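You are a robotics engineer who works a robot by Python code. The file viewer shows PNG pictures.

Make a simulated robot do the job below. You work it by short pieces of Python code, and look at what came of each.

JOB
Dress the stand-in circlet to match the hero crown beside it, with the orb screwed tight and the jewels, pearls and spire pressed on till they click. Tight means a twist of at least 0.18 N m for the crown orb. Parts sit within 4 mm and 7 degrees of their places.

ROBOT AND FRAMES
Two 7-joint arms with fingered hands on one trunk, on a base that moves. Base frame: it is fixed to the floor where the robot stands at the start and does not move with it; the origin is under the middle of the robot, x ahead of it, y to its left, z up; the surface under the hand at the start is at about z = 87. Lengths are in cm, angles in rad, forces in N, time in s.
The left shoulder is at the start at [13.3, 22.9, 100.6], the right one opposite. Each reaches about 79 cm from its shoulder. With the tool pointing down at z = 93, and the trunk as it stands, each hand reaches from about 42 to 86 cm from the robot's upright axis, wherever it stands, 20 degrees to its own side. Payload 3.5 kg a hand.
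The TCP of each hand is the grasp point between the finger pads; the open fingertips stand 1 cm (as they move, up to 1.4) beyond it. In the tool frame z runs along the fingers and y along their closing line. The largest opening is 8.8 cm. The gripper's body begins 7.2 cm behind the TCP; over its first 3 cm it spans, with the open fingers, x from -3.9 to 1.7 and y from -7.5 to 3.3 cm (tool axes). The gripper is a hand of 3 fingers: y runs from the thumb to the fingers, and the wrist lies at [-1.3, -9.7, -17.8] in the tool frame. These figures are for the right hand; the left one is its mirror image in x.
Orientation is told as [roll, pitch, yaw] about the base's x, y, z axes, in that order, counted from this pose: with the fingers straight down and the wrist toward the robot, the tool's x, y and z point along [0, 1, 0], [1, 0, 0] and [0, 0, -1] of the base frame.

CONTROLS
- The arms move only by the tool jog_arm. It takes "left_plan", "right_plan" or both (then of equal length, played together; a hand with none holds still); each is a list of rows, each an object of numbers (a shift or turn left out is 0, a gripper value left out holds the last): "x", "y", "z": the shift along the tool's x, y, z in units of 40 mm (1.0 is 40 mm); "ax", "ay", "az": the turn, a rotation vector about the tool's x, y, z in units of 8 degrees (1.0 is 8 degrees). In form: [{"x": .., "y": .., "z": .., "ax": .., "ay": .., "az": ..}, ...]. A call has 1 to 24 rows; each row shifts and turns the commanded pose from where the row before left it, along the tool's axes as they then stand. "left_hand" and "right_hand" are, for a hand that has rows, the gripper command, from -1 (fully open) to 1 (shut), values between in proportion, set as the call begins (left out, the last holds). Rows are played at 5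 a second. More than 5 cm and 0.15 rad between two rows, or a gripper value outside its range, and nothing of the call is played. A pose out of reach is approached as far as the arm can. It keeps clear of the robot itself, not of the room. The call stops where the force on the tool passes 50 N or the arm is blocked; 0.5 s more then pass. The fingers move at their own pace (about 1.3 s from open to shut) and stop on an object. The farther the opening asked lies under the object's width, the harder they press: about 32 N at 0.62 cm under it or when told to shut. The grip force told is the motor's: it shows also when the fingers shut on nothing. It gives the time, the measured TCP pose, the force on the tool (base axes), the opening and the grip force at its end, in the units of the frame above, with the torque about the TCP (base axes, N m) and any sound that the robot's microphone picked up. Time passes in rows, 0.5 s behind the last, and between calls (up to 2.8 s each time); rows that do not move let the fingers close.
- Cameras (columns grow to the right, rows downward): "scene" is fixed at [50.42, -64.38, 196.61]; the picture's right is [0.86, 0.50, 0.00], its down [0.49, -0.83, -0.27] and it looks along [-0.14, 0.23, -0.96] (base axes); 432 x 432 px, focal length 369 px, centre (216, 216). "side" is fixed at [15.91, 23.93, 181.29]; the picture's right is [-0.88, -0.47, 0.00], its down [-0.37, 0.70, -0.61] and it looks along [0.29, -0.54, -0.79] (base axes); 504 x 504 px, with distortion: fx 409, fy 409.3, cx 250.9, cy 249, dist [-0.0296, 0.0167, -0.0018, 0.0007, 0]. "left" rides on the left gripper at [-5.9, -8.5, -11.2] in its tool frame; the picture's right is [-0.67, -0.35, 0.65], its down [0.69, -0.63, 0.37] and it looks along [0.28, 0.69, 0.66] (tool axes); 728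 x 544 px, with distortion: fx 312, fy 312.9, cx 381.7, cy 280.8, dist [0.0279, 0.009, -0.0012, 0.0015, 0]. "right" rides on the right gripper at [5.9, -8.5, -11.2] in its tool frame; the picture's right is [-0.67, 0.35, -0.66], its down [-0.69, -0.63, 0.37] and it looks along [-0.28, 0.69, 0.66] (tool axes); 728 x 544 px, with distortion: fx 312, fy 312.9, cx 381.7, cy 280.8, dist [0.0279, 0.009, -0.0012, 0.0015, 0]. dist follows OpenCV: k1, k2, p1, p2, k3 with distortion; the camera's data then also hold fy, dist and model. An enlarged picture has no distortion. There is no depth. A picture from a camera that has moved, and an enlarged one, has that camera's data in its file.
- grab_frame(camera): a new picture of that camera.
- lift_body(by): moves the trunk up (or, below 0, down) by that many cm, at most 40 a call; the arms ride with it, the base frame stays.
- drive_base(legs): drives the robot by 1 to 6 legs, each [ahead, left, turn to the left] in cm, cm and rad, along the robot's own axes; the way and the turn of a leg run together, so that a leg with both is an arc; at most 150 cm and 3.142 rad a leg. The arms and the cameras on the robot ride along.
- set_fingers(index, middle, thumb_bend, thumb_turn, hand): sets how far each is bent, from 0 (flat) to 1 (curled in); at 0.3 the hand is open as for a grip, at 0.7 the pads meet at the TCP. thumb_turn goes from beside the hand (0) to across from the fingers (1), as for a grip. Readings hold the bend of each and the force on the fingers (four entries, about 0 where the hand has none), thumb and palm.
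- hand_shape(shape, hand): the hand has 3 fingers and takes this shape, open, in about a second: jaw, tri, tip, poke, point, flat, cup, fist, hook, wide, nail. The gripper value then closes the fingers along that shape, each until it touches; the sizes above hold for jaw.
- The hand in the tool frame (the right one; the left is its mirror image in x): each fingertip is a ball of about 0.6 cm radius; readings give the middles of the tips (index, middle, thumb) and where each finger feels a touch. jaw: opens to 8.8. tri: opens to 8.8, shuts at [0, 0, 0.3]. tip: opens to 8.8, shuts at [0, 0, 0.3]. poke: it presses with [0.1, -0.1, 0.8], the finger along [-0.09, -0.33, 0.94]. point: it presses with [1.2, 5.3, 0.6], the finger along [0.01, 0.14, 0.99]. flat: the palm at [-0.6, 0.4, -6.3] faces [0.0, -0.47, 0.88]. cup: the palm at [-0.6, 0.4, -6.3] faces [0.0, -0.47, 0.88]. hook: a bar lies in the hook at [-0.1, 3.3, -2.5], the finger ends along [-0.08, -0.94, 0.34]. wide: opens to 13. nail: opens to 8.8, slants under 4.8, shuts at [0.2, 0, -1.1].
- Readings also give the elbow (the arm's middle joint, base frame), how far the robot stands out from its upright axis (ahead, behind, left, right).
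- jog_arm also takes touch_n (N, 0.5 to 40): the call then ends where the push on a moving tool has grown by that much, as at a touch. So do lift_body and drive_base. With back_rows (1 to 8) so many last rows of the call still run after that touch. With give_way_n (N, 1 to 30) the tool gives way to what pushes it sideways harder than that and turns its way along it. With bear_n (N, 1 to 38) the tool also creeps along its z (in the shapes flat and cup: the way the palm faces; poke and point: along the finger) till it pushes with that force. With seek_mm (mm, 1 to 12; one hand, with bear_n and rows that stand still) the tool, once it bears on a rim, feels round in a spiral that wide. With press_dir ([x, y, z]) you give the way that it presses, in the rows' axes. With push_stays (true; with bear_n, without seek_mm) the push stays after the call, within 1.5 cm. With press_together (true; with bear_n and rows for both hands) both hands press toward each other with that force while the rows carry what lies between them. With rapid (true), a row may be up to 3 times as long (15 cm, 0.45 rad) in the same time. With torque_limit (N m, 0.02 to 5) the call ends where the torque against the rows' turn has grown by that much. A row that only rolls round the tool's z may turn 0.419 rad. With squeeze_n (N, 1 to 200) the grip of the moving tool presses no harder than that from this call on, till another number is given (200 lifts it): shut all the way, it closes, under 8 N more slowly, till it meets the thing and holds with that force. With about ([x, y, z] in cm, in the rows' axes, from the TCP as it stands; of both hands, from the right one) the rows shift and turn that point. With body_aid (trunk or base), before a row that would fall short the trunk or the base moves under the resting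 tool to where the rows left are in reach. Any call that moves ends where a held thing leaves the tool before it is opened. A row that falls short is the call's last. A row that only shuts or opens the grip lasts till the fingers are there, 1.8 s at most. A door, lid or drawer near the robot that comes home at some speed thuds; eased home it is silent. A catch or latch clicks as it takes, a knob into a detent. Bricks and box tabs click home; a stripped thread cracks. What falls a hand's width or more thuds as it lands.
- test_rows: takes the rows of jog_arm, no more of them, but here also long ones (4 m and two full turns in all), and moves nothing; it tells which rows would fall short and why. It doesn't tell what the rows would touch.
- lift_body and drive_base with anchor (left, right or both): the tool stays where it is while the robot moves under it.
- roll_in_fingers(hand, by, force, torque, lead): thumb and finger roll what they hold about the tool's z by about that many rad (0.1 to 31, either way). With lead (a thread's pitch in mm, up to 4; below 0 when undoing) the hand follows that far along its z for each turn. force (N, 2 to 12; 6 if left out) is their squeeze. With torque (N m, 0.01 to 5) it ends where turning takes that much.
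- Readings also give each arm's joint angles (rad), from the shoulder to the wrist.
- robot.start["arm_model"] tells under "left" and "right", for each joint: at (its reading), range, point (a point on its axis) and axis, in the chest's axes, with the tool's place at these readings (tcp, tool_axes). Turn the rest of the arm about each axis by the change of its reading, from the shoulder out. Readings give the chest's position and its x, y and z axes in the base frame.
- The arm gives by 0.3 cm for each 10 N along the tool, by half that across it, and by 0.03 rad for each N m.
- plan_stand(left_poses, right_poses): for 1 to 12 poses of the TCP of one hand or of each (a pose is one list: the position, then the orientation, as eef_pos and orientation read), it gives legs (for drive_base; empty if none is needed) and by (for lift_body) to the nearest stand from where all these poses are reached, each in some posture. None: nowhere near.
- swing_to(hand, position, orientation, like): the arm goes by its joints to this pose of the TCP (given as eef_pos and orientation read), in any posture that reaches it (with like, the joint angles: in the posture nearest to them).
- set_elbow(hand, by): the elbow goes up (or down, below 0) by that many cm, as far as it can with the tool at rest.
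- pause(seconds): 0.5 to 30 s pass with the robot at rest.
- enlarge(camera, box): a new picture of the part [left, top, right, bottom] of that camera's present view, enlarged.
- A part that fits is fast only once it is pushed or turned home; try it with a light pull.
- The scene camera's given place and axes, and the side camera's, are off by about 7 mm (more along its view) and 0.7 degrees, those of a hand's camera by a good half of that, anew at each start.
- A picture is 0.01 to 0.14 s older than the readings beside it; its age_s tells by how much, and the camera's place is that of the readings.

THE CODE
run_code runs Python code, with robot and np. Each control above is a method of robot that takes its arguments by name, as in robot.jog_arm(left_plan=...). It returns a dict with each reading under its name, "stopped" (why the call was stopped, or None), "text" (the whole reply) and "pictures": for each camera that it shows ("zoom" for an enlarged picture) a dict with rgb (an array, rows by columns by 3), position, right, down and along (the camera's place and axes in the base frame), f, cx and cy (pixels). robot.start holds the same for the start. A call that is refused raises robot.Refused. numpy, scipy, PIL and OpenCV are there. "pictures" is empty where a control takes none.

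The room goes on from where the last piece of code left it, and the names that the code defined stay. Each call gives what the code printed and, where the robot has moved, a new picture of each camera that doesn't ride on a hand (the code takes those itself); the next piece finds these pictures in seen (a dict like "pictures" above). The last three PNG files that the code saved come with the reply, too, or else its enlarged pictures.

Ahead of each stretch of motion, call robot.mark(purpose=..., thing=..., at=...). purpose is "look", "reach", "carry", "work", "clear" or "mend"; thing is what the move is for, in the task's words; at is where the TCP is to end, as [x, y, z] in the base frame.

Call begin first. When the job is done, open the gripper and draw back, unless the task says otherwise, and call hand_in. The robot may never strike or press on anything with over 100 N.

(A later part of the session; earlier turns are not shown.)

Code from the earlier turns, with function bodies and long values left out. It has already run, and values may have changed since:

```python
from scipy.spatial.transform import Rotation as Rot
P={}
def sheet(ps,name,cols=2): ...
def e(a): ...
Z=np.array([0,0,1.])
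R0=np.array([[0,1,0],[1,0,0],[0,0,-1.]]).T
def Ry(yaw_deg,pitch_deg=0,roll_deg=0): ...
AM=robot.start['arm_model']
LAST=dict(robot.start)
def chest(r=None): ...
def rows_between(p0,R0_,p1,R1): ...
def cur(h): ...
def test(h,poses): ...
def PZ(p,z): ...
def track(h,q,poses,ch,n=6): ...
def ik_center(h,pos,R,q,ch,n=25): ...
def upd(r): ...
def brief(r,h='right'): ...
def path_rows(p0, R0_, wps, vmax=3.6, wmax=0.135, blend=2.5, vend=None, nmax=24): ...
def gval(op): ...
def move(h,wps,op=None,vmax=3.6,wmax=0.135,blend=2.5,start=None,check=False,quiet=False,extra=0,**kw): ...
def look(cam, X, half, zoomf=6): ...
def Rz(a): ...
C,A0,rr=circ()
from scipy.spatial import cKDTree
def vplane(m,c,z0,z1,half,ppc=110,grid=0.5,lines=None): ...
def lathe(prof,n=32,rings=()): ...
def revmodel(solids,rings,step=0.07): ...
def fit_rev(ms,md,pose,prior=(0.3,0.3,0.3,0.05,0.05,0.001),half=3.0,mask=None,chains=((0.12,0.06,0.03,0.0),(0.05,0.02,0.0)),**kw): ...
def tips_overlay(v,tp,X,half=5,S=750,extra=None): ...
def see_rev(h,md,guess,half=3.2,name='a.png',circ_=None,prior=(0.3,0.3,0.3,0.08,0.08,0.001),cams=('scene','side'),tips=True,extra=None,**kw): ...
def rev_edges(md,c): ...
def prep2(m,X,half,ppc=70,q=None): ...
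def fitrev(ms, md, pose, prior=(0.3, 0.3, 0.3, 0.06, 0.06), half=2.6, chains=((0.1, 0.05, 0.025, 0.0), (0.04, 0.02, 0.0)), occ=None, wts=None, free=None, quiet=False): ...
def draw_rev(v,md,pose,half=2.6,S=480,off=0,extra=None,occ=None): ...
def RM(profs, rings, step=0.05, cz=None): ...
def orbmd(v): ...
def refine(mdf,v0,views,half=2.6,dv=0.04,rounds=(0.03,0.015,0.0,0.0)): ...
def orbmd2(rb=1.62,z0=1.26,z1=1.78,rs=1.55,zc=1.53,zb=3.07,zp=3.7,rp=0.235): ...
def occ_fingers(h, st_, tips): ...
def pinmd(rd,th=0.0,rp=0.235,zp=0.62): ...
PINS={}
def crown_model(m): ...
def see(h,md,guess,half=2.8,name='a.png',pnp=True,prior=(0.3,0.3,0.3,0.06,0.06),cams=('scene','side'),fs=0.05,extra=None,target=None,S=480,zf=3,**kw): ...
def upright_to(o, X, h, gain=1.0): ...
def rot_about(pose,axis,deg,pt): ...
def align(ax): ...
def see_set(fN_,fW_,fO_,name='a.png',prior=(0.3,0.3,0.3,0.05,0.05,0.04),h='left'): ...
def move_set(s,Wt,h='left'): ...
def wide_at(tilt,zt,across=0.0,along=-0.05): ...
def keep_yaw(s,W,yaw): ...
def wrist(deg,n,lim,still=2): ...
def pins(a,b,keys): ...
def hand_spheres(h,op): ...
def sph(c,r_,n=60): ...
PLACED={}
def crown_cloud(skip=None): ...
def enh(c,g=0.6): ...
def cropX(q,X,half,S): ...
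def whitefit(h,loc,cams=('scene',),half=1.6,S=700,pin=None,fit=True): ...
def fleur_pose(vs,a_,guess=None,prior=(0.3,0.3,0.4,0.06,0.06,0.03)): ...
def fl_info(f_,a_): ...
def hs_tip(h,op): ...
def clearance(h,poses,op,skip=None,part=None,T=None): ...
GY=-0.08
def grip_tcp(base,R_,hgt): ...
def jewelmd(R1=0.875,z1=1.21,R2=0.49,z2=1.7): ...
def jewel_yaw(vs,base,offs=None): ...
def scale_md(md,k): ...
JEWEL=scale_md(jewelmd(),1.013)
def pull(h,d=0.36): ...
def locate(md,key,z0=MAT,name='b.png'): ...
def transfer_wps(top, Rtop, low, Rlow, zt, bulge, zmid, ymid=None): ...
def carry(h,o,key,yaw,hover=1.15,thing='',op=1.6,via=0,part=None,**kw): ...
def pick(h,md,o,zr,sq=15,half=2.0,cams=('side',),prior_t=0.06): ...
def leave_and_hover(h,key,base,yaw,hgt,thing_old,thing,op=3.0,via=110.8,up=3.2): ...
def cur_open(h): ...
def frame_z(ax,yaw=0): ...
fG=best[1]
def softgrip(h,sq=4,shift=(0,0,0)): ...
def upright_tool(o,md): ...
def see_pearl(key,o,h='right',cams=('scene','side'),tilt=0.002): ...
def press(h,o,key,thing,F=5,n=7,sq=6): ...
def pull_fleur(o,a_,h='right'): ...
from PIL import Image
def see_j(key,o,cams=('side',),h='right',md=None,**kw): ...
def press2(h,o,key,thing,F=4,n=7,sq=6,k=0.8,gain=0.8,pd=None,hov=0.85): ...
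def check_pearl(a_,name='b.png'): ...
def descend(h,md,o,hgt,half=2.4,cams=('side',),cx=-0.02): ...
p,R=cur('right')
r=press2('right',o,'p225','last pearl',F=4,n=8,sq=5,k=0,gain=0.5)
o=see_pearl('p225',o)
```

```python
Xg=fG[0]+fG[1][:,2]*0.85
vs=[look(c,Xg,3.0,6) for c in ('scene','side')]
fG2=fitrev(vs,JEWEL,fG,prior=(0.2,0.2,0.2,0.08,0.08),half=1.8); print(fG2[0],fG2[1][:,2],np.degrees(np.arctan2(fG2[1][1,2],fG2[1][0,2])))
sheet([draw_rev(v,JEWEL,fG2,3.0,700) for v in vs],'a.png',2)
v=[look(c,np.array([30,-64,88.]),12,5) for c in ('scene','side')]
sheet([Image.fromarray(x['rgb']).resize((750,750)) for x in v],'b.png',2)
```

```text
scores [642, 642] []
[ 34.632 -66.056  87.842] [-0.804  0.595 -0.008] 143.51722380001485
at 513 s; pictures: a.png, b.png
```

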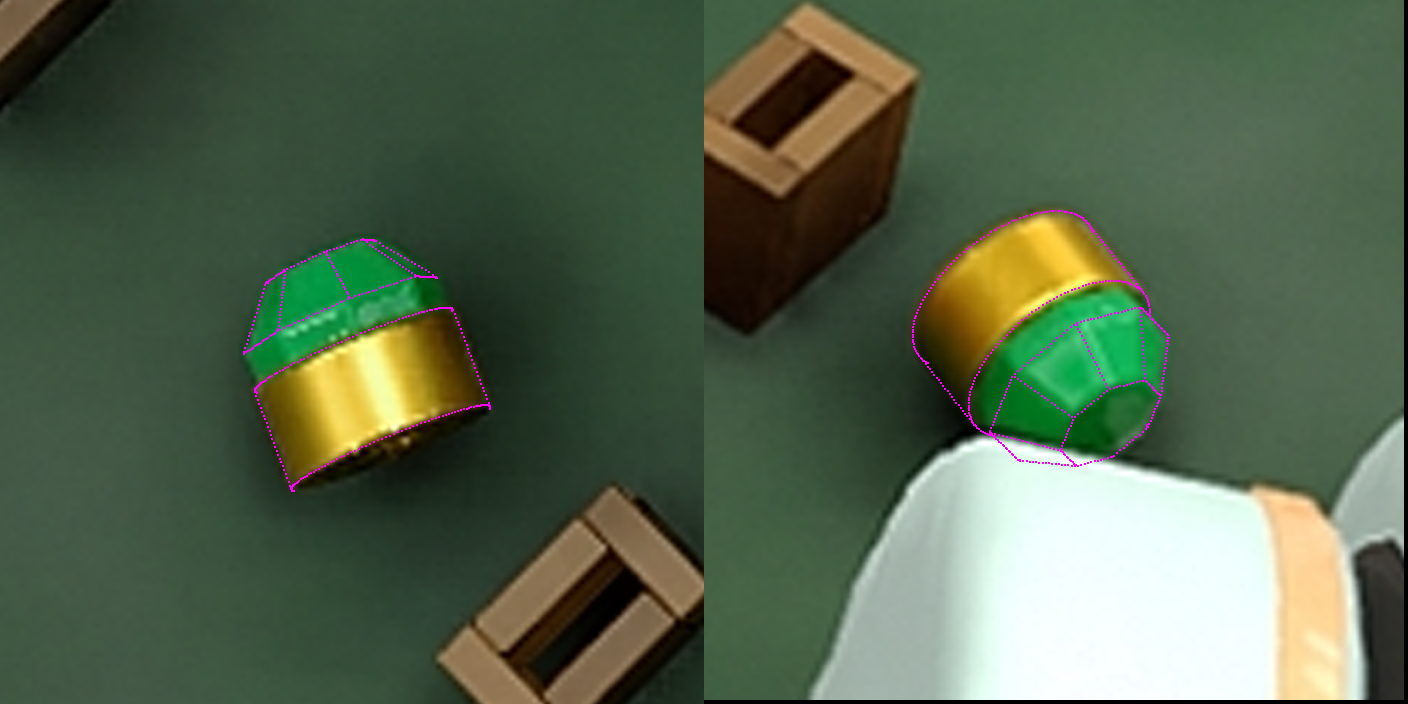

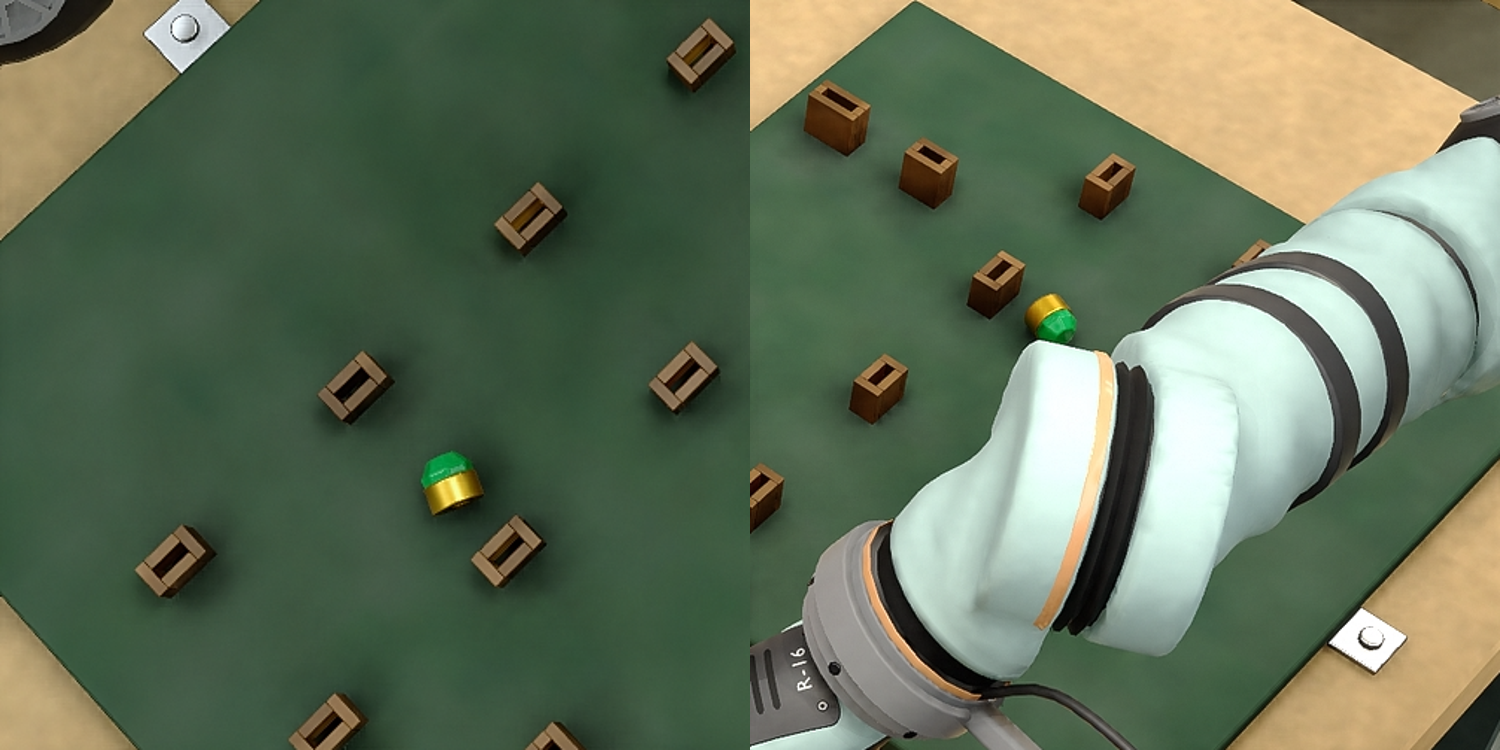

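```python
aG=PZ(fG2[1][:,2],0); aG/=np.linalg.norm(aG); azG=np.degrees(np.arctan2(aG[1],aG[0])); bG=PZ(fG2[0],86.92+0.895)
def Rtilt(yaw,t):  # t>0: wrist toward yaw+90 (pick); t<0: wrist toward yaw-90 (place)
    return Ry(yaw)@Rot.from_rotvec([0,-np.radians(t),0]).as_matrix()
print(Rtilt(azG-90,45)[:,2], aG)
def mat_cloud():
    L=[]
    for k in ('D1','D2','D3','D4','XR1','XR2','XB1','XB2'):
        L+=[PZ(P[k],z)+u*e(A0+90)+w*e(A0) for z in (87.5,88.3,89.1) for u in np.linspace(-1.1,1.1,7) for w in (-0.65,0,0.65)]
    return cKDTree(np.array(L))
TM=mat_cloud(); ch=chest(); q0=np.array(LAST['right_joint angles']); print(np.array(AM['right']['range']).T)
PLACED['p225']=1; PINS['p225']=PZ(P['S225'],97.44); TC=crown_cloud('g-')
HG=0.62; cT=np.array([-0.02,GY,0.55])
for phi in (25,30,35,40,45,50):
    Rp=Rtilt(azG-90,phi); pp=bG+aG*HG-Rp@cT; S_=hs_tip('right',2.7); W=S_[:,:3]@Rp.T+pp
    cl=clearance('right',[(pp,Rp),(pp+Z*2,Rp)],2.7,T=TM); fl=(W[:,2]-S_[:,3]-86.92)
    b_=ik_center('right',pp,Rp,np.array([-0.05,1.04,-0.3,1.9,1.3,-0.9,0.07]),ch)
    print('phi',phi,cl,'floor cam %.1f'%fl[-1],'min %.2f'%fl.min(),fl.argmin(),None if b_ is None else (b_[0].round(2),round(b_[1],2),b_[2]), test('right',[(pp+Z*12,Rp),(pp,Rp)])['text'][:150])
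    for yw in (-15,0,15,30):
        Rq=Rtilt(yw,-(90-phi)); pq=PINS['g-']+Z*HG-Rq@cT
        b_=ik_center('right',pq,Rq,q0,ch)
        print('      yaw',yw,clearance('right',[(pq,Rq),(pq+Z*1.2,Rq)],2.7,T=TC),None if b_ is None else (b_[0].round(2),round(b_[1],2),b_[2]),test('right',[(pq+Z*4,Rq),(pq,Rq)])['text'][:110])
```

```text
[ 0.569 -0.42  -0.707] [-0.804  0.595  0.   ]
[[-1.152 -0.401 -2.566  0.035 -2.862 -2.862 -3.002]
 [ 2.967  2.566  2.566  2.513  2.862  2.862  3.002]]
phi 25 [(1.1, 0), (1.3, 0)] floor cam 7.3 min 0.42 0 (array([-0.25,  1.17, -0.29,  1.73,  1.57, -0.47, -1.06]), np.float64(0.78), np.int64(3)) every row is in reach
right fingertips at the last pose, as now bent (base frame): [[34.4, -64.8, 88.1], [32.5, -64.9, 93.0], [32.9, -66.7, 88.0]]
      yaw -15 [(0.7, 12), (1.5, 12)] (array([-0.01,  0.43, -0.47,  2.17,  0.55, -0.8 ,  1.56]), np.float64(0.34), np.int64(3)) every row is in reach
right fingertips at the last pose, as now bent (base frame): [[40.1, -26.8, 103.5], [37.
      yaw 0 [(0.6, 12), (1.5, 12)] (array([ 0.14,  0.63, -0.51,  2.06,  1.05, -0.67,  1.21]), np.float64(0.46), np.int64(3)) every row is in reach
right fingertips at the last pose, as now bent (base frame): [[40.2, -26.5, 103.5], [39.
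      yaw 15 [(0.4, 12), (1.4, 12)] (array([ 0.3 ,  0.73, -0.59,  1.89,  1.67, -0.69,  0.71]), np.float64(0.62), np.int64(3)) every row is in reach
right fingertips at the last pose, as now bent (base frame): [[40.2, -26.2, 103.5], [40.
      yaw 30 [(0.2, 12), (1.3, 0)] (array([ 0.41,  0.66, -0.56,  1.69,  2.08, -1.02,  0.44]), np.float64(0.79), np.int64(4)) every row is in reach
right fingertips at the last pose, as now bent (base frame): [[40.2, -25.9, 103.5], [41.
phi 30 [(1.1, 0), (1.3, 0)] floor cam 6.4 min 0.41 0 (array([-0.27,  1.19, -0.33,  1.76,  1.38, -0.33, -0.98]), np.float64(0.75), np.int64(3)) every row is in reach
right fingertips at the last pose, as now bent (base frame): [[34.4, -64.8, 88.1], [32.1, -64.6, 92.8], [32.9, -66.7, 88.0]]
      yaw -15 [(0.7, 12), (1.6, 12)] (array([ 0.03,  0.44, -0.49,  2.2 ,  0.54, -0.94,  1.63]), np.float64(0.31), np.int64(3)) every row is in reach
right fingertips at the last pose, as now bent (base frame): [[40.1, -26.8, 103.5], [37.
      yaw 0 [(0.6, 12), (1.5, 12)] (array([ 0.16,  0.61, -0.5 ,  2.09,  0.99, -0.8 ,  1.29]), np.float64(0.42), np.int64(3)) every row is in reach
right fingertips at the last pose, as now bent (base frame): [[40.2, -26.5, 103.5], [39.
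      yaw 15 [(0.4, 12), (1.4, 12)] (array([ 0.32,  0.72, -0.57,  1.94,  1.53, -0.76,  0.84]), np.float64(0.58), np.int64(3)) every row is in reach
right fingertips at the last pose, as now bent (base frame): [[40.2, -26.2, 103.5], [40.
      yaw 30 [(0.2, 12), (1.3, 0)] (array([ 0.44,  0.71, -0.6 ,  1.74,  1.98, -0.98,  0.49]), np.float64(0.77), np.int64(3)) every row is in reach
right fingertips at the last pose, as now bent (base frame): [[40.2, -25.9, 103.5], [41.
phi 35 [(1.1, 15), (1.3, 0)] floor cam 5.3 min 0.40 0 (array([-0.3 ,  1.16, -0.32,  1.79,  1.12, -0.26, -0.85]), np.float64(0.72), np.int64(3)) every row is in reach
right fingertips at the last pose, as now bent (base frame): [[34.4, -64.8, 88.0], [31.8, -64.3, 92.6], [32.9, -66.7, 88.0]]
      yaw -15 [(0.7, 12), (1.6, 12)] (array([ 0.07,  0.45, -0.51,  2.22,  0.55, -1.08,  1.68]), np.float64(0.29), np.int64(3)) every row is in reach
right fingertips at the last pose, as now bent (base frame): [[40.1, -26.7, 103.5], [37.
      yaw 0 [(0.6, 12), (1.5, 12)] (array([ 0.19,  0.61, -0.51,  2.12,  0.94, -0.92,  1.36]), np.float64(0.39), np.int64(3)) every row is in reach
right fingertips at the last pose, as now bent (base frame): [[40.2, -26.5, 103.5], [39.
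      yaw 15 [(0.4, 12), (1.4, 12)] (array([ 0.33,  0.72, -0.57,  1.97,  1.42, -0.85,  0.95]), np.float64(0.54), np.int64(3)) every row is in reach
right fingertips at the last pose, as now bent (base frame): [[40.2, -26.2, 103.5], [40.
      yaw 30 [(0.2, 12), (1.2, 0)] (array([ 0.47,  0.73, -0.62,  1.79,  1.88, -0.98,  0.57]), np.float64(0.72), np.int64(3)) every row is in reach
right fingertips at the last pose, as now bent (base frame): [[40.2, -25.9, 103.5], [41.
phi 40 [(0.9, 15), (1.3, 0)] floor cam 4.2 min 0.39 0 (array([-0.35,  1.1 , -0.28,  1.8 ,  0.88, -0.23, -0.76]), np.float64(0.71), np.int64(3)) every row is in reach
right fingertips at the last pose, as now bent (base frame): [[34.4, -64.8, 88.0], [31.5, -64.1, 92.4], [32.9, -66.6, 88.0]]
      yaw -15 [(0.7, 12), (1.6, 12)] (array([ 0.12,  0.46, -0.53,  2.24,  0.56, -1.22,  1.74]), np.float64(0.27), np.int64(3)) every row is in reach
right fingertips at the last pose, as now bent (base frame): [[40.1, -26.7, 103.5], [37.
      yaw 0 [(0.6, 12), (1.5, 12)] (array([ 0.22,  0.6 , -0.52,  2.15,  0.91, -1.05,  1.43]), np.float64(0.36), np.int64(3)) every row is in reach
right fingertips at the last pose, as now bent (base frame): [[40.2, -26.5, 103.5], [39.
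      yaw 15 [(0.4, 12), (1.4, 12)] (array([ 0.35,  0.71, -0.56,  2.01,  1.33, -0.94,  1.04]), np.float64(0.5), np.int64(3)) every row is in reach
right fingertips at the last pose, as now bent (base frame): [[40.2, -26.2, 103.5], [40.
      yaw 30 [(0.3, 12), (1.2, 0)] (array([ 0.48,  0.74, -0.62,  1.84,  1.76, -1.01,  0.65]), np.float64(0.68), np.int64(3)) every row is in reach
right fingertips at the last pose, as now bent (base frame): [[40.2, -25.9, 103.5], [41.
phi 45 [(0.6, 16), (1.3, 0)] floor cam 3.1 min 0.37 0 (array([-0.39,  1.02, -0.24,  1.81,  0.67, -0.19, -0.7 ]), np.float64(0.71), np.int64(3)) every row is in reach
right fingertips at the last pose, as now bent (base frame): [[34.4, -64.8, 88.0], [31.2, -63.9, 92.1], [32.9, -66.6, 87.9]]
      yaw -15 [(0.7, 12), (1.6, 12)] (array([ 0.17,  0.45, -0.56,  2.25,  0.59, -1.37,  1.78]), np.float64(0.26), np.int64(3)) every row is in reach
right fingertips at the last pose, as now bent (base frame): [[40.1, -26.7, 103.5], [37.
      yaw 0 [(0.6, 12), (1.5, 12)] (array([ 0.26,  0.59, -0.53,  2.17,  0.89, -1.18,  1.49]), np.float64(0.34), np.int64(3)) every row is in reach
right fingertips at the last pose, as now bent (base frame): [[40.2, -26.4, 103.5], [39.
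      yaw 15 [(0.4, 12), (1.5, 12)] (array([ 0.37,  0.69, -0.56,  2.04,  1.26, -1.05,  1.12]), np.float64(0.47), np.int64(3)) every row is in reach
right fingertips at the last pose, as now bent (base frame): [[40.2, -26.1, 103.5], [40.
      yaw 30 [(0.3, 12), (1.2, 0)] (array([ 0.5 ,  0.74, -0.63,  1.88,  1.66, -1.05,  0.73]), np.float64(0.63), np.int64(3)) every row is in reach
right fingertips at the last pose, as now bent (base frame): [[40.1, -25.9, 103.5], [41.
phi 50 [(0.3, 16), (1.3, 0)] floor cam 1.9 min 0.36 0 (array([-0.41,  0.94, -0.2 ,  1.8 ,  0.48, -0.15, -0.66]), np.float64(0.71), np.int64(3)) every row is in reach
right fingertips at the last pose, as now bent (base frame): [[34.4, -64.8, 88.0], [30.9, -63.6, 91.8], [32.9, -66.6, 87.9]]
      yaw -15 [(0.7, 12), (1.6, 12)] (array([ 0.23,  0.44, -0.58,  2.26,  0.62, -1.52,  1.83]), np.float64(0.25), np.int64(3)) every row is in reach
right fingertips at the last pose, as now bent (base frame): [[40.1, -26.7, 103.6], [38.
      yaw 0 [(0.6, 12), (1.6, 12)] (array([ 0.3 ,  0.58, -0.55,  2.19,  0.89, -1.31,  1.54]), np.float64(0.32), np.int64(3)) every row is in reach
right fingertips at the last pose, as now bent (base frame): [[40.2, -26.4, 103.6], [39.
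      yaw 15 [(0.5, 12), (1.5, 12)] (array([ 0.39,  0.68, -0.57,  2.07,  1.2 , -1.15,  1.19]), np.float64(0.44), np.int64(3)) every row is in reach
right fingertips at the last pose, as now bent (base frame): [[40.2, -26.1, 103.6], [40.
      yaw 30 [(0.3, 12), (1.2, 0)] (array([ 0.52,  0.74, -0.63,  1.92,  1.56, -1.1 ,  0.81]), np.float64(0.59), np.int64(3)) every row is in reach
right fingertips at the last pose, as now bent (base frame): [[40.2, -25.9, 103.6], [41.
at 513 s; pictures: scene, side
```

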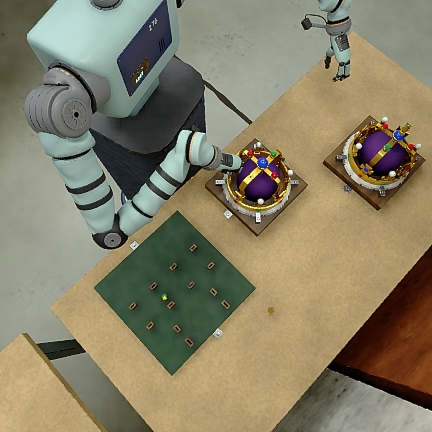

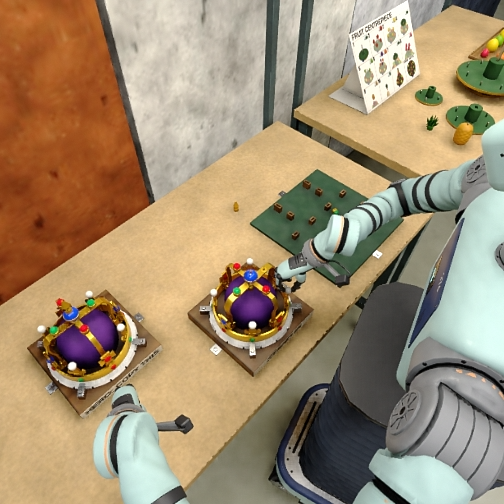

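```python
h='right'; Rp=Rtilt(azG-90,30); pp=bG+aG*HG-Rp@cT; hov=pp+Z*2.6
for yw in (-20,-10,0,10):
    Rq=Rtilt(yw,-60); J=Rq@Rp.T@fG2[1]; print(yw,'axis',J[:,2],'facets',np.degrees(np.arctan2(J[1,0],J[0,0]))%45)
p,R=cur(h); zt=103.5
for bulge,zmid in ((0,101),(3,101),(5,100),(7,99),(9,99)):
    wps=transfer_wps(p,R,hov,Rp,zt,bulge,zmid)+[(hov,Rp)]
    rows,poses=path_rows(p,R,wps,3.5,0.135,2.5); cl=clearance(h,poses,2.8,'p225'); cm=clearance(h,poses,2.8,T=TM); t=robot.test_rows(right_plan=rows[:24])['text']
    print(bulge,len(rows),[c[0] for c in cl],min(cm),t[:200])
    if min(c[0] for c in cl)>0.55 and 'every row' in t: break
else: raise RuntimeError
robot.mark(purpose='work',thing='last pearl on its fleur',at=[float(x) for x in p-Z*0.25])
r=upd(robot.jog_arm(right_plan=[rows_between(p,R,p-Z*0.36,R)])); brief(r)
robot.mark(purpose='clear',thing='last pearl',at=[float(x) for x in PZ(p,zt)])
r=upd(robot.jog_arm(right_plan=[{'x':0.0}],right_hand=gval(2.9))); print('released',r['right_opening'],r['right_finger forces'],r.get('heard'))
robot.mark(purpose='reach',thing='green jewel lying on its side',at=[float(x) for x in pp])
r=move(h,wps,vmax=3.5,blend=2.5)
o=see('right',JEWEL,fG2,half=2.4,pnp=False,fs=0.3,prior=(0.05,0.05,0.05,0.02,0.02),zf=4,S=500,cams=('scene','side'))
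sheet(check_pearl(225),'b.png',2)
```

```text
-20 axis [0.003 0.008 1.   ] facets 38.85048168761901
-10 axis [0.001 0.008 1.   ] facets 3.8504816876189807
0 axis [-0.     0.008  1.   ] facets 13.85048168761898
10 axis [-0.001  0.008  1.   ] facets 23.85048168761898
0 16 [1.5, 2.5, 2.5, 3.6, 6.0, 8.3, 10.7, 13.3, 15.8, 17.9, 19.9, 22.3, 24.8, 27.4, 29.0, 29.8] (1.7, 0) every row is in reach
right fingertips at the last pose, as now bent (base frame): [[34.4, -64.8, 90.7], [32.1, -64.6, 95.4], [32.9, -66.6, 90.6]]
t 513.7 stopped: None | pos [32.94, -26.21, 98.73] rpy [-0.11 -0.34 30.37] F [-0.3, -0.8, 1.4] T [0.0, 0.01, 0.01] open 0.95 grip 4.5
    right_touch : [[0.1, 0.57, 0.39], None, [-0.02, -0.91, 0.33]]
    right joints allow a turn about the tool's z of : [1.047, -5.236]
released 2.56 [0.0, 0.0, 0.0, 0.1, 0.1, 0.0] None
t 519.6 stopped: None | pos [33.76, -65.51, 90.75] rpy [-29.68   0.23  53.23] F [0.9, -0.8, -1.0] T [0.01, -0.04, 0.0] open 2.56 grip 0.0
    right joints allow a turn about the tool's z of : [1.571, 0.0]
   rows 16 err [-0.186 -0.061 -0.131] deg [ 0.01  0.39 -0.29] q [-0.129, 1.477, -0.637, 1.869, 0.555, -0.108, -0.028] tips [[-0.07, 2.03, 0.41], [-0.68, -0.31, -3.89], [0.01, -2.05, 0.28]]
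scores [843, 844] [[-0.2, 0.09, 0.14]]
part [ 34.607 -66.049  87.798] tilt deg [-45.6  34.7] | in tool [0.561 0.151 3.338] tilt [49.1  0.4] | st-cur [-0.175  0.04   0.226]
   tips from part (tool x,y; height) [[-0.63, 1.88, 0.87], [-1.24, -0.46, 2.55], [-0.55, -2.2, 0.97]] 
scores [260, 260]
fleur 225 top (radial,tang,z) [0.032 0.107 3.845] foot [ 0.093 -0.227 -1.825] lean [-0.6  3.4]
pearl [ 32.719 -26.383  97.423] [-0.022 -0.048 -0.017]
at 520 s; pictures: scene, side, a.png, b.png
```

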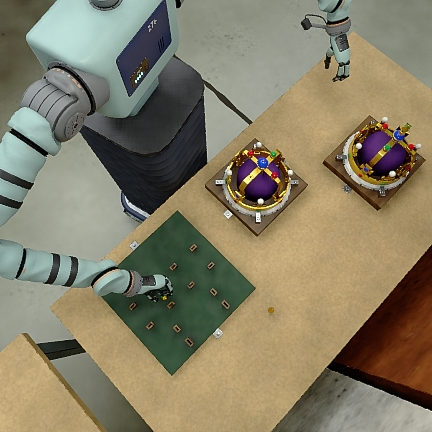

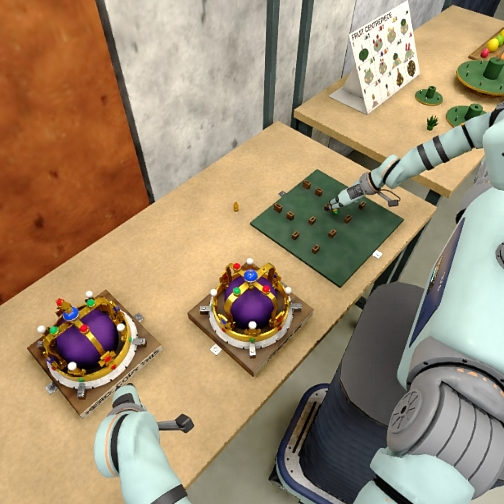

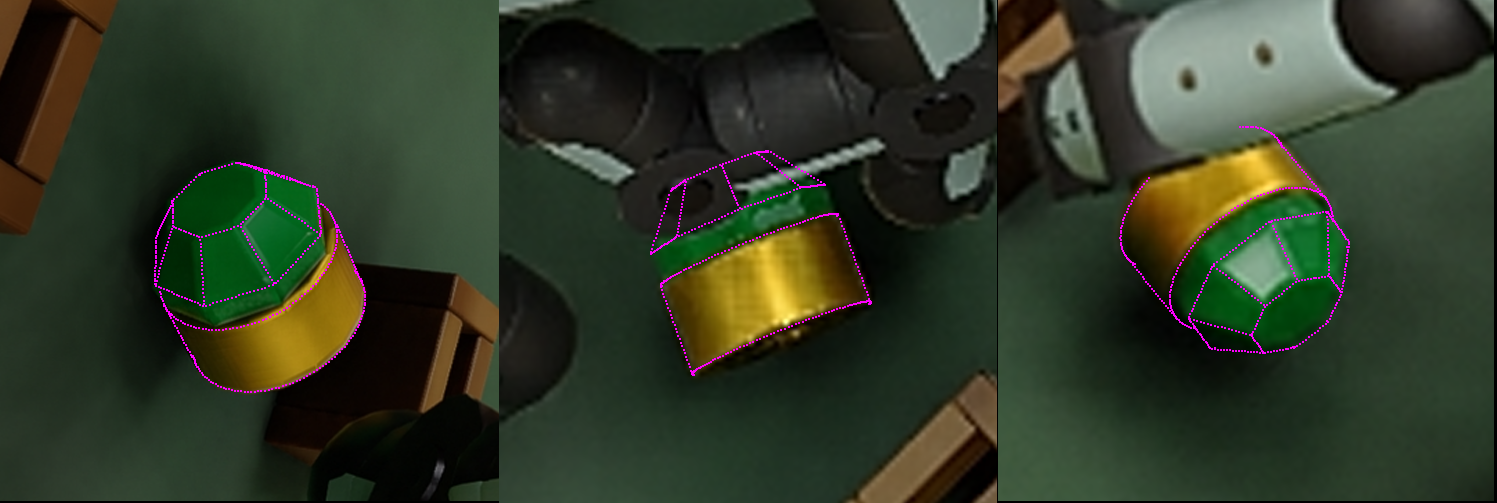

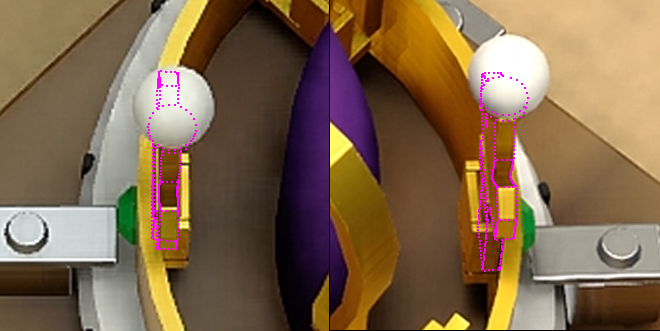

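```python
def lying_err(o):
    f=o['f']; st_=o['st']; g=f[0]+f[1][:,2]*HG; d=g-(st_[0]+st_[1]@cT); print('to go: along axis %.2f, closing line %.2f, up %.2f'%(d@f[1][:,2],d@st_[1][:,1],d[2])); return d
d=lying_err(o); p,R=cur('right')
r=move('right',[(p+d*np.array([0.6,0.6,1])+Z*0.08,R)],vmax=1.0)
o=see('right',JEWEL,o['f'],half=2.4,pnp=False,fs=0.15,prior=(0.05,0.05,0.03,0.02,0.02),zf=4,S=500,cams=('scene','side')); d=lying_err(o)
```

```text
to go: along axis -0.32, closing line 0.24, up -2.69
t 520.7 stopped: None | pos [34.02, -65.39, 88.18] rpy [-29.62   0.23  53.17] F [-0.7, -0.2, -0.6] T [0.02, -0.01, 0.01] open 2.56 grip 0.1
    right joints allow a turn about the tool's z of : [1.396, -0.175]
   rows 4 err [0.053 0.1   0.045] deg [ 0.03  0.05 -0.06] q [-0.093, 1.401, -0.688, 1.799, 0.527, -0.093, -0.059] tips [[-0.07, 2.03, 0.41], [-0.68, -0.31, -3.89], [0.01, -2.05, 0.28]]
scores [555, 554] [[-0.24, 0.07, 0.05]]
part [ 34.655 -66.056  87.811] tilt deg [-46.2  33.9] | in tool [-0.726 -0.023  1.   ] tilt [50.4 -0.6] | st-cur [-0.252  0.027  0.141]
   tips from part (tool x,y; height) [[0.66, 2.05, 0.73], [0.05, -0.29, 2.26], [0.74, -2.03, 0.91]] 
to go: along axis -0.22, closing line 0.05, up -0.06
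at 521 s; pictures: scene, side, a.png
```

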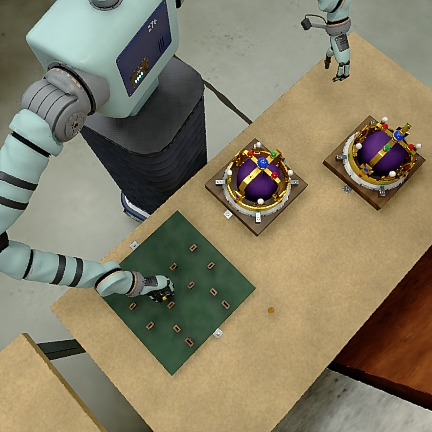

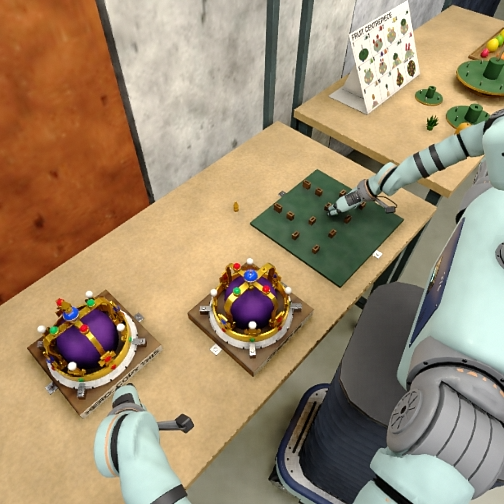

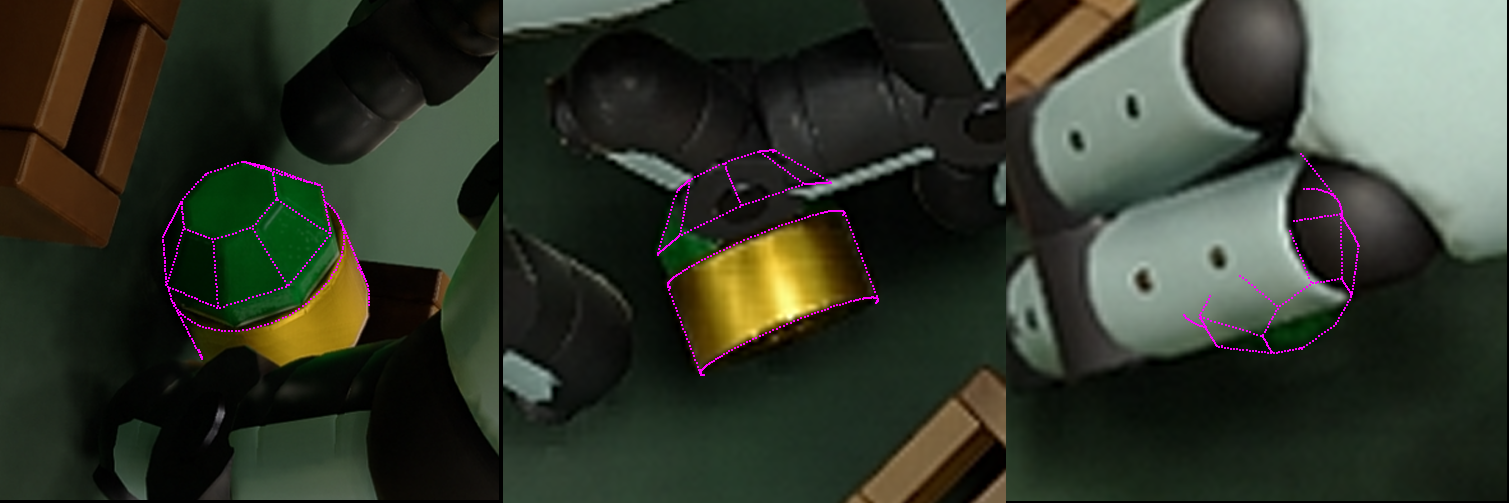

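```python
p,R=cur('right')
r=softgrip('right',4,R.T@(d*np.array([1.1,1.1,1.0])))
o=see('right',JEWEL,o['f'],half=2.4,pnp=False,fs=0.15,prior=(0.15,0.15,0.03,0.05,0.05),zf=4,S=500,cams=('scene',)); d=lying_err(o)
```

```text
t 521.8 tries 0 F [-0.6, 0.3, 0.8] open 1.46 grip 4.4 ff [2.9, 0.1, 0.1, 0.1, 2.8, 0.1] touch [[0.0, 0.86, 0.3], None, [0.12, -0.99, 0.24]] tips [[-0.03, 1.22, 0.36], [-0.64, -0.38, -4.19], [-0.01, -1.52, 0.23]]
scores [322, 322] [[-0.04, 0.25, 0.02]]
part [ 34.799 -65.807  87.882] tilt deg [-45.3  35.1] | in tool [-0.55  -0.018  0.837] tilt [50.2  1. ] | st-cur [-0.014  0.214  0.086]
   tips from part (tool x,y; height) [[0.52, 1.24, 0.6], [-0.09, -0.36, 2.23], [0.54, -1.5, 0.63]] 
to go: along axis 0.02, closing line 0.07, up 0.00
at 522 s; pictures: scene, side, a.png
```

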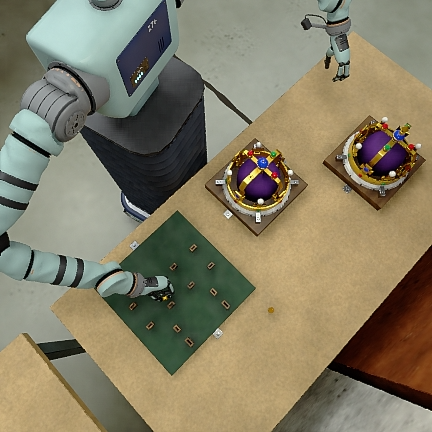

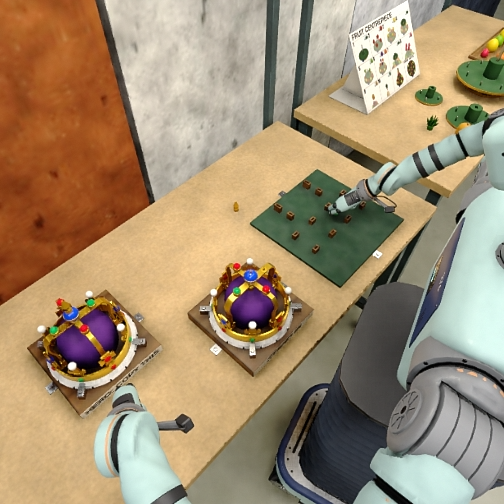

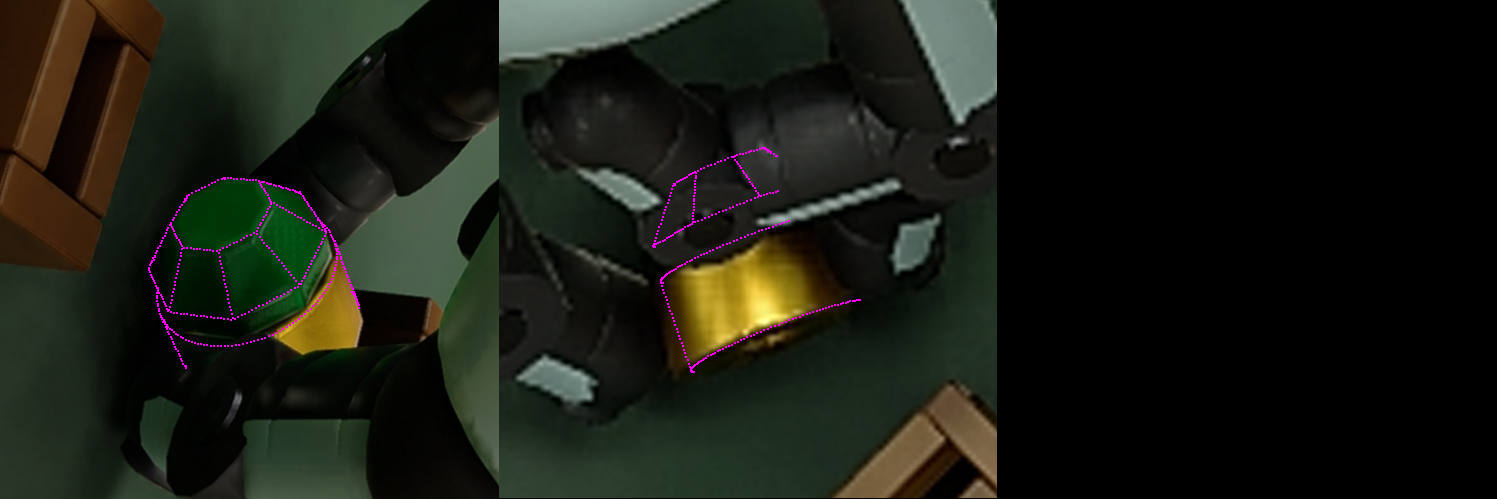

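```python
a=look('scene',PZ(C,103),8,6); b=look('side',PZ(C,103),8,6)
sheet(pins(a,b,['g-']),'b.png',6)
T_=o['tool']; p,R=cur('right')
def place_pose(T_,yw,key,hover,tilt=-60):
    Rq=Rtilt(yw,tilt); ax=Rq@T_[1][:,2]; Rq=Rot.from_rotvec(np.cross(ax,Z)).as_matrix()@Rq
    return PINS[key]+Z*hover-Rq@T_[0],Rq
for yw in (-20,-15,-10,-5,0,5,10,15):
    pq,Rq=place_pose(T_,yw,'g-',0); J=Rq@T_[1]
    print(yw,'facets %.1f'%(np.degrees(np.arctan2(J[1,0],J[0,0]))%45),clearance('right',[(pq,Rq)],1.5,T=TC),clearance('right',[(pq,Rq)],2.6,T=TC),np.degrees(Rot.from_matrix(Rq@R0.T).as_euler('xyz')).round(1))
cc=T_[0]+T_[1][:,2]*0.85
for yw in (-10,0):
    pq,Rq=place_pose(T_,yw,'g-',1.3); low=p+Z*3.2; zt=pq[2]+2.6
    for bulge,zmid in ((0,102),(3,101),(5,100)):
        wps=[(low,R)]+transfer_wps(pq,Rq,low,R,zt,bulge,zmid)[::-1]+[(pq,Rq)]
        rows,poses=path_rows(p,R,wps,3.2,0.125,2.5); cl=clearance('right',poses,1.5,T=TC,part=np.r_[cc,1.15]); cm=clearance('right',poses,1.5,T=TM,part=np.r_[cc,1.15]); t=robot.test_rows(right_plan=rows[:24])['text']
        print(yw,bulge,len(rows),[c[0] for c in cl][-9:],[c[0] for c in cm][:7],t[:300])
    tr=track('right',np.array(LAST['right_joint angles']),poses,chest()); print(np.array([x[0] for x in tr]).round(2))
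```

```text
g- [ 39.242 -26.231 102.698] moved [ 0.036 -0.021 -0.034] r 4.45 493
-20 facets 2.0 [(0.2, 12)] [(0.6, 12)] [ 61.2  -1.  -20. ]
-15 facets 7.0 [(0.2, 12)] [(0.6, 12)] [ 61.2  -1.  -15. ]
-10 facets 12.0 [(0.2, 12)] [(0.6, 12)] [ 61.2  -1.  -10. ]
-5 facets 17.0 [(0.2, 12)] [(0.6, 12)] [61.2 -1.  -5. ]
0 facets 22.0 [(0.1, 12)] [(0.5, 12)] [61.2 -1.  -0. ]
5 facets 27.0 [(0.1, 12)] [(0.5, 12)] [61.2 -1.   5. ]
10 facets 32.0 [(0.1, 12)] [(0.4, 12)] [61.2 -1.  10. ]
15 facets 37.0 [(0.0, 12)] [(0.3, 12)] [61.2 -1.  15. ]
-10 0 20 [12.3, 10.5, 8.8, 7.4, 5.6, 3.9, 3.2, 1.9, 1.1] [1.0, 2.0, 4.1, 5.5, 6.7, 8.1, 9.8] every row is in reach
right fingertips at the last pose, as now bent (base frame): [[40.4, -26.6, 104.6], [38.1, -30.6, 106.1], [37.7, -26.3, 104.6]]
-10 3 20 [12.1, 10.4, 8.8, 7.4, 5.6, 3.8, 3.1, 1.9, 1.1] [1.0, 1.9, 3.8, 4.9, 6.0, 7.3, 8.9] every row is in reach
right fingertips at the last pose, as now bent (base frame): [[40.3, -26.6, 104.6], [38.1, -30.6, 106.2], [37.6, -26.3, 104.6]]
-10 5 20 [12.1, 10.6, 9.0, 7.6, 5.7, 3.9, 3.1, 1.9, 1.1] [1.0, 1.8, 3.5, 4.5, 5.4, 6.6, 8.0] every row is in reach
right fingertips at the last pose, as now bent (base frame): [[40.3, -26.6, 104.6], [38.1, -30.7, 106.2], [37.6, -26.3, 104.6]]
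[[-0.06  1.44 -0.71  1.82  0.55 -0.09 -0.05]
 [-0.08  1.49 -0.67  1.88  0.58 -0.13 -0.01]
 [-0.04  1.51 -0.66  1.95  0.63 -0.21  0.04]
 [ 0.06  1.52 -0.71  1.98  0.75 -0.25  0.08]
 [ 0.15  1.52 -0.76  2.    0.87 -0.29  0.13]
 [ 0.22  1.5  -0.78  2.01  0.99 -0.32  0.18]
 [ 0.28  1.48 -0.79  2.02  1.08 -0.36  0.24]
 [ 0.32  1.44 -0.78  2.02  1.15 -0.4   0.33]
 [ 0.33  1.41 -0.74  2.04  1.17 -0.44  0.44]
 [ 0.32  1.37 -0.7   2.07  1.16 -0.48  0.58]
 [ 0.3   1.33 -0.65  2.1   1.14 -0.52  0.73]
 [ 0.28  1.27 -0.6   2.13  1.11 -0.56  0.88]
 [ 0.26  1.21 -0.56  2.16  1.08 -0.62  1.03]
 [ 0.25  1.13 -0.52  2.19  1.04 -0.68  1.18]
 [ 0.24  1.04 -0.49  2.22  0.99 -0.75  1.32]
 [ 0.21  0.91 -0.47  2.24  0.9  -0.82  1.46]
 [ 0.18  0.77 -0.48  2.25  0.8  -0.88  1.57]
 [ 0.14  0.62 -0.5   2.25  0.7  -0.93  1.65]
 [ 0.11  0.56 -0.51  2.22  0.65 -0.89  1.65]
 [ 0.1   0.56 -0.53  2.2   0.63 -0.85  1.62]]
0 0 19 [13.0, 11.1, 9.3, 7.8, 5.9, 4.0, 3.2, 1.9, 1.1] [1.0, 2.0, 4.2, 5.6, 7.0, 8.6, 10.2] every row is in reach
right fingertips at the last pose, as now bent (base frame): [[40.4, -26.4, 104.6], [38.9, -30.8, 106.2], [37.7, -26.6, 104.6]]
0 3 19 [12.7, 11.1, 9.3, 7.8, 5.9, 4.0, 3.1, 1.9, 1.1] [1.0, 1.9, 3.9, 5.0, 6.2, 7.8, 9.2] every row is in reach
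right fingertips at the last pose, as now bent (base frame): [[40.4, -26.4, 104.6], [38.9, -30.8, 106.2], [37.7, -26.6, 104.7]]
0 5 19 [12.7, 11.1, 9.3, 7.9, 6.0, 4.0, 3.1, 1.9, 1.1] [1.0, 1.9, 3.7, 4.5, 5.6, 7.1, 8.2] every row is in reach
right fingertips at the last pose, as now bent (base frame): [[40.4, -26.4, 104.6], [38.8, -30.8, 106.2], [37.7, -26.6, 104.6]]
[[-0.06  1.44 -0.71  1.82  0.55 -0.09 -0.05]
 [-0.08  1.5  -0.67  1.88  0.58 -0.13 -0.01]
 [-0.02  1.51 -0.67  1.95  0.64 -0.22  0.04]
 [ 0.11  1.54 -0.76  1.98  0.79 -0.25  0.07]
 [ 0.24  1.54 -0.85  2.    0.96 -0.28  0.09]
 [ 0.34  1.53 -0.9   2.    1.12 -0.31  0.1 ]
 [ 0.42  1.5  -0.92  2.    1.25 -0.35  0.13]
 [ 0.47  1.47 -0.92  2.    1.35 -0.38  0.2 ]
 [ 0.49  1.45 -0.91  2.02  1.38 -0.4   0.3 ]
 [ 0.49  1.42 -0.88  2.04  1.39 -0.42  0.44]
 [ 0.49  1.39 -0.85  2.07  1.37 -0.43  0.58]
 [ 0.49  1.35 -0.82  2.09  1.33 -0.45  0.74]
 [ 0.47  1.3  -0.78  2.12  1.28 -0.48  0.91]
 [ 0.44  1.23 -0.73  2.14  1.22 -0.51  1.09]
 [ 0.4   1.12 -0.68  2.16  1.11 -0.57  1.26]
 [ 0.35  0.98 -0.64  2.17  1.   -0.64  1.41]
 [ 0.3   0.83 -0.62  2.17  0.9  -0.7   1.53]
 [ 0.27  0.77 -0.63  2.14  0.85 -0.68  1.53]
 [ 0.26  0.76 -0.64  2.12  0.84 -0.65  1.5 ]]
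at 522 s; pictures: scene, side, b.png
```

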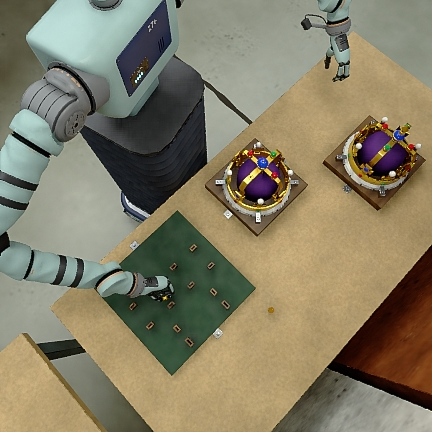

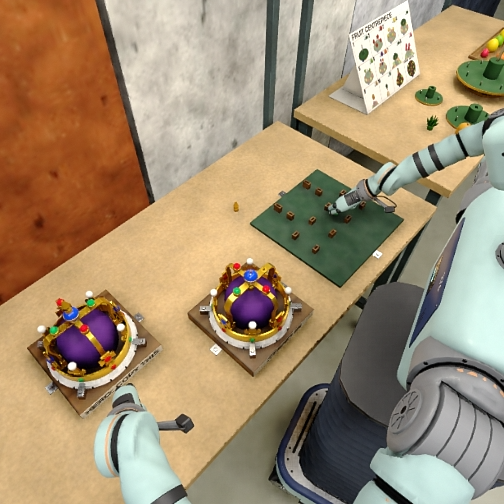

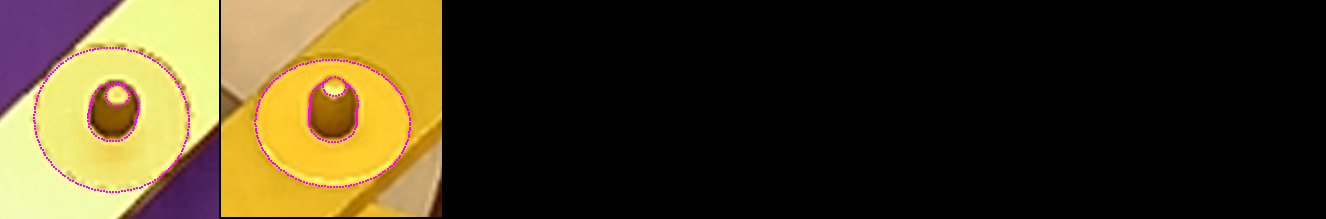

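```python
pq,Rq=place_pose(T_,-8,'g-',1.35); low=p+Z*3.2; zt=pq[2]+2.6
wps=[(low,R)]+transfer_wps(pq,Rq,low,R,zt,0,102)[::-1]+[(pq,Rq)]
robot.mark(purpose='carry',thing='green jewel',at=[float(x) for x in pq-Z*1.35])
r=move('right',wps,vmax=3.2,wmax=0.125,blend=2.5); print(r['right_finger forces'])
o=see_j('g-',o,cams=('scene','side'))
```

```text
t 526.8 stopped: None | pos [39.3, -26.83, 104.89] rpy [61.13 -1.2  -7.73] F [0.4, -0.7, 0.1] T [-0.01, 0.02, 0.0] open 1.42 grip 2.9
    right_touch : [[0.05, 0.81, 0.28], None, [0.11, -0.89, 0.17]]
    right joints allow a turn about the tool's z of : [1.222, -5.411]
   rows 20 err [ 0.12  -0.135 -0.044] deg [-0.05 -0.24  0.27] q [0.093, 0.557, -0.492, 2.197, 0.716, -0.855, 1.529] tips [[0.09, 1.2, 0.32], [-0.71, -0.25, -4.54], [0.08, -1.36, 0.26]]
[3.0, 0.1, 0.0, 0.1, 2.8, 0.0]
pnp [-0.068 -0.109 -0.044] [ 0.7 -1.5  0.7] n 2180 score 834
scores [1125, 1126] [[-0.01, 0.01, 0.02]]
part [ 39.267 -26.564 104.142] tilt deg [-1.1  1.6] | in tool [-0.493 -0.032  0.765] tilt [50.9  0.1] | st-cur [-0.079 -0.164  0.053]
   tips from part (tool x,y; height) [[0.58, 1.23, 0.62], [-0.22, -0.22, 2.15], [0.57, -1.33, 0.64]] OFF [ 0.025 -0.332  1.443]
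at 527 s; pictures: scene, side, a.png
```

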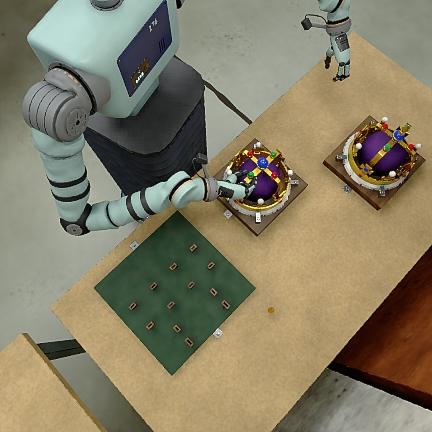

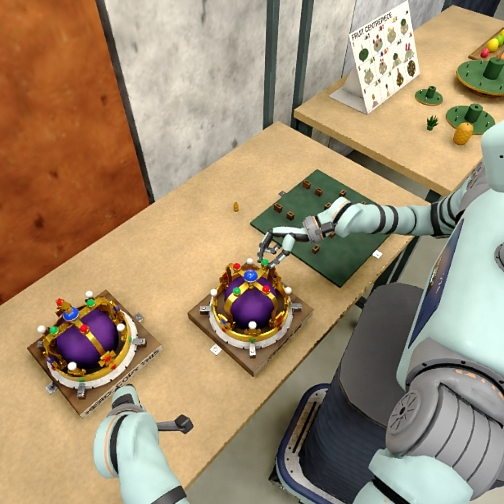

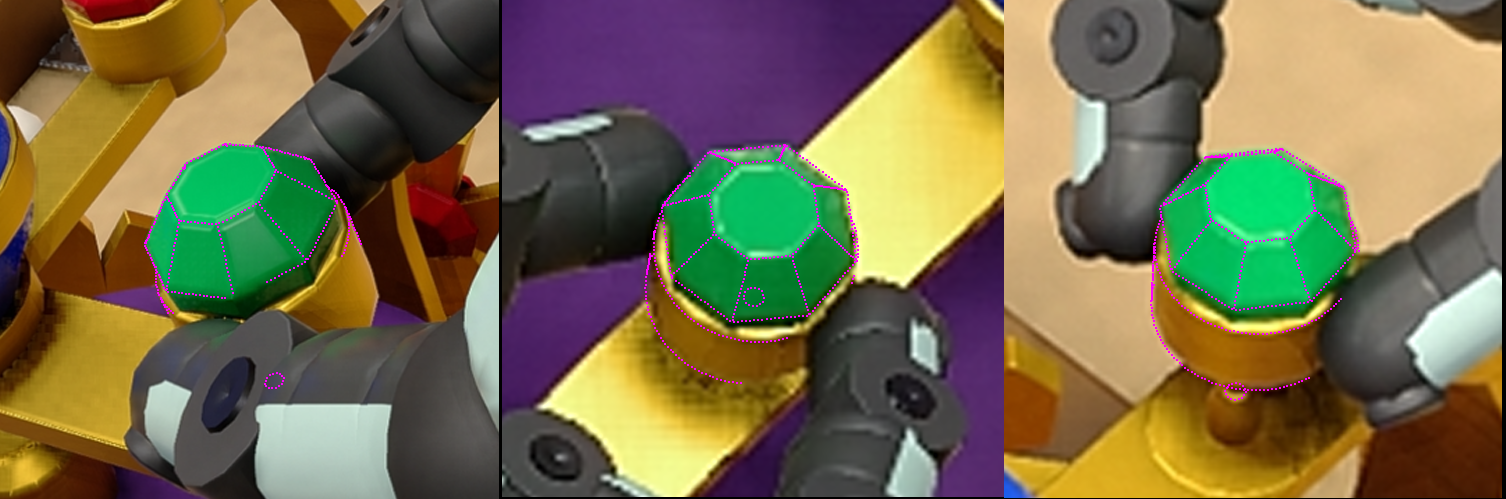

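```python
p,R=cur('right'); f=o['f']; off=f[0]-PINS['g-']; dR=Rot.from_rotvec(np.cross(f[1][:,2],Z)*0.7).as_matrix(); bb=f[0]-(o['st'][0]-p)
p1=bb+np.array([-0.0,0.27,-0.52])+dR@(p-bb)
r=upd(robot.jog_arm(right_plan=[rows_between(p,R,p1,dR@R)])); brief(r)
o=see_j('g-',o,cams=('scene','side'))
```

```text
t 527.5 stopped: None | pos [39.25, -26.51, 104.28] rpy [61.48 -0.17 -7.79] F [-0.2, 0.4, -1.2] T [-0.01, -0.01, 0.03] open 1.42 grip 3.3
    right_touch : [[0.16, 0.8, 0.26], None, [0.12, -0.91, 0.21]]
    right joints allow a turn about the tool's z of : [1.222, -5.411]
pnp [-0.005 -0.12   0.   ] [ 0.9 -0.7  1.5] n 2212 score 839
scores [1103, 1103] [[-0.02, 0.0, 0.03]]
part [ 39.253 -26.211 103.592] tilt deg [0.3 0.9] | in tool [-0.493 -0.04   0.768] tilt [50.8  0.4] | st-cur [-0.021 -0.142  0.111]
   tips from part (tool x,y; height) [[0.58, 1.24, 0.63], [-0.22, -0.21, 2.15], [0.57, -1.32, 0.63]] OFF [0.011 0.021 0.894]
at 527 s; pictures: scene, side, a.png
```

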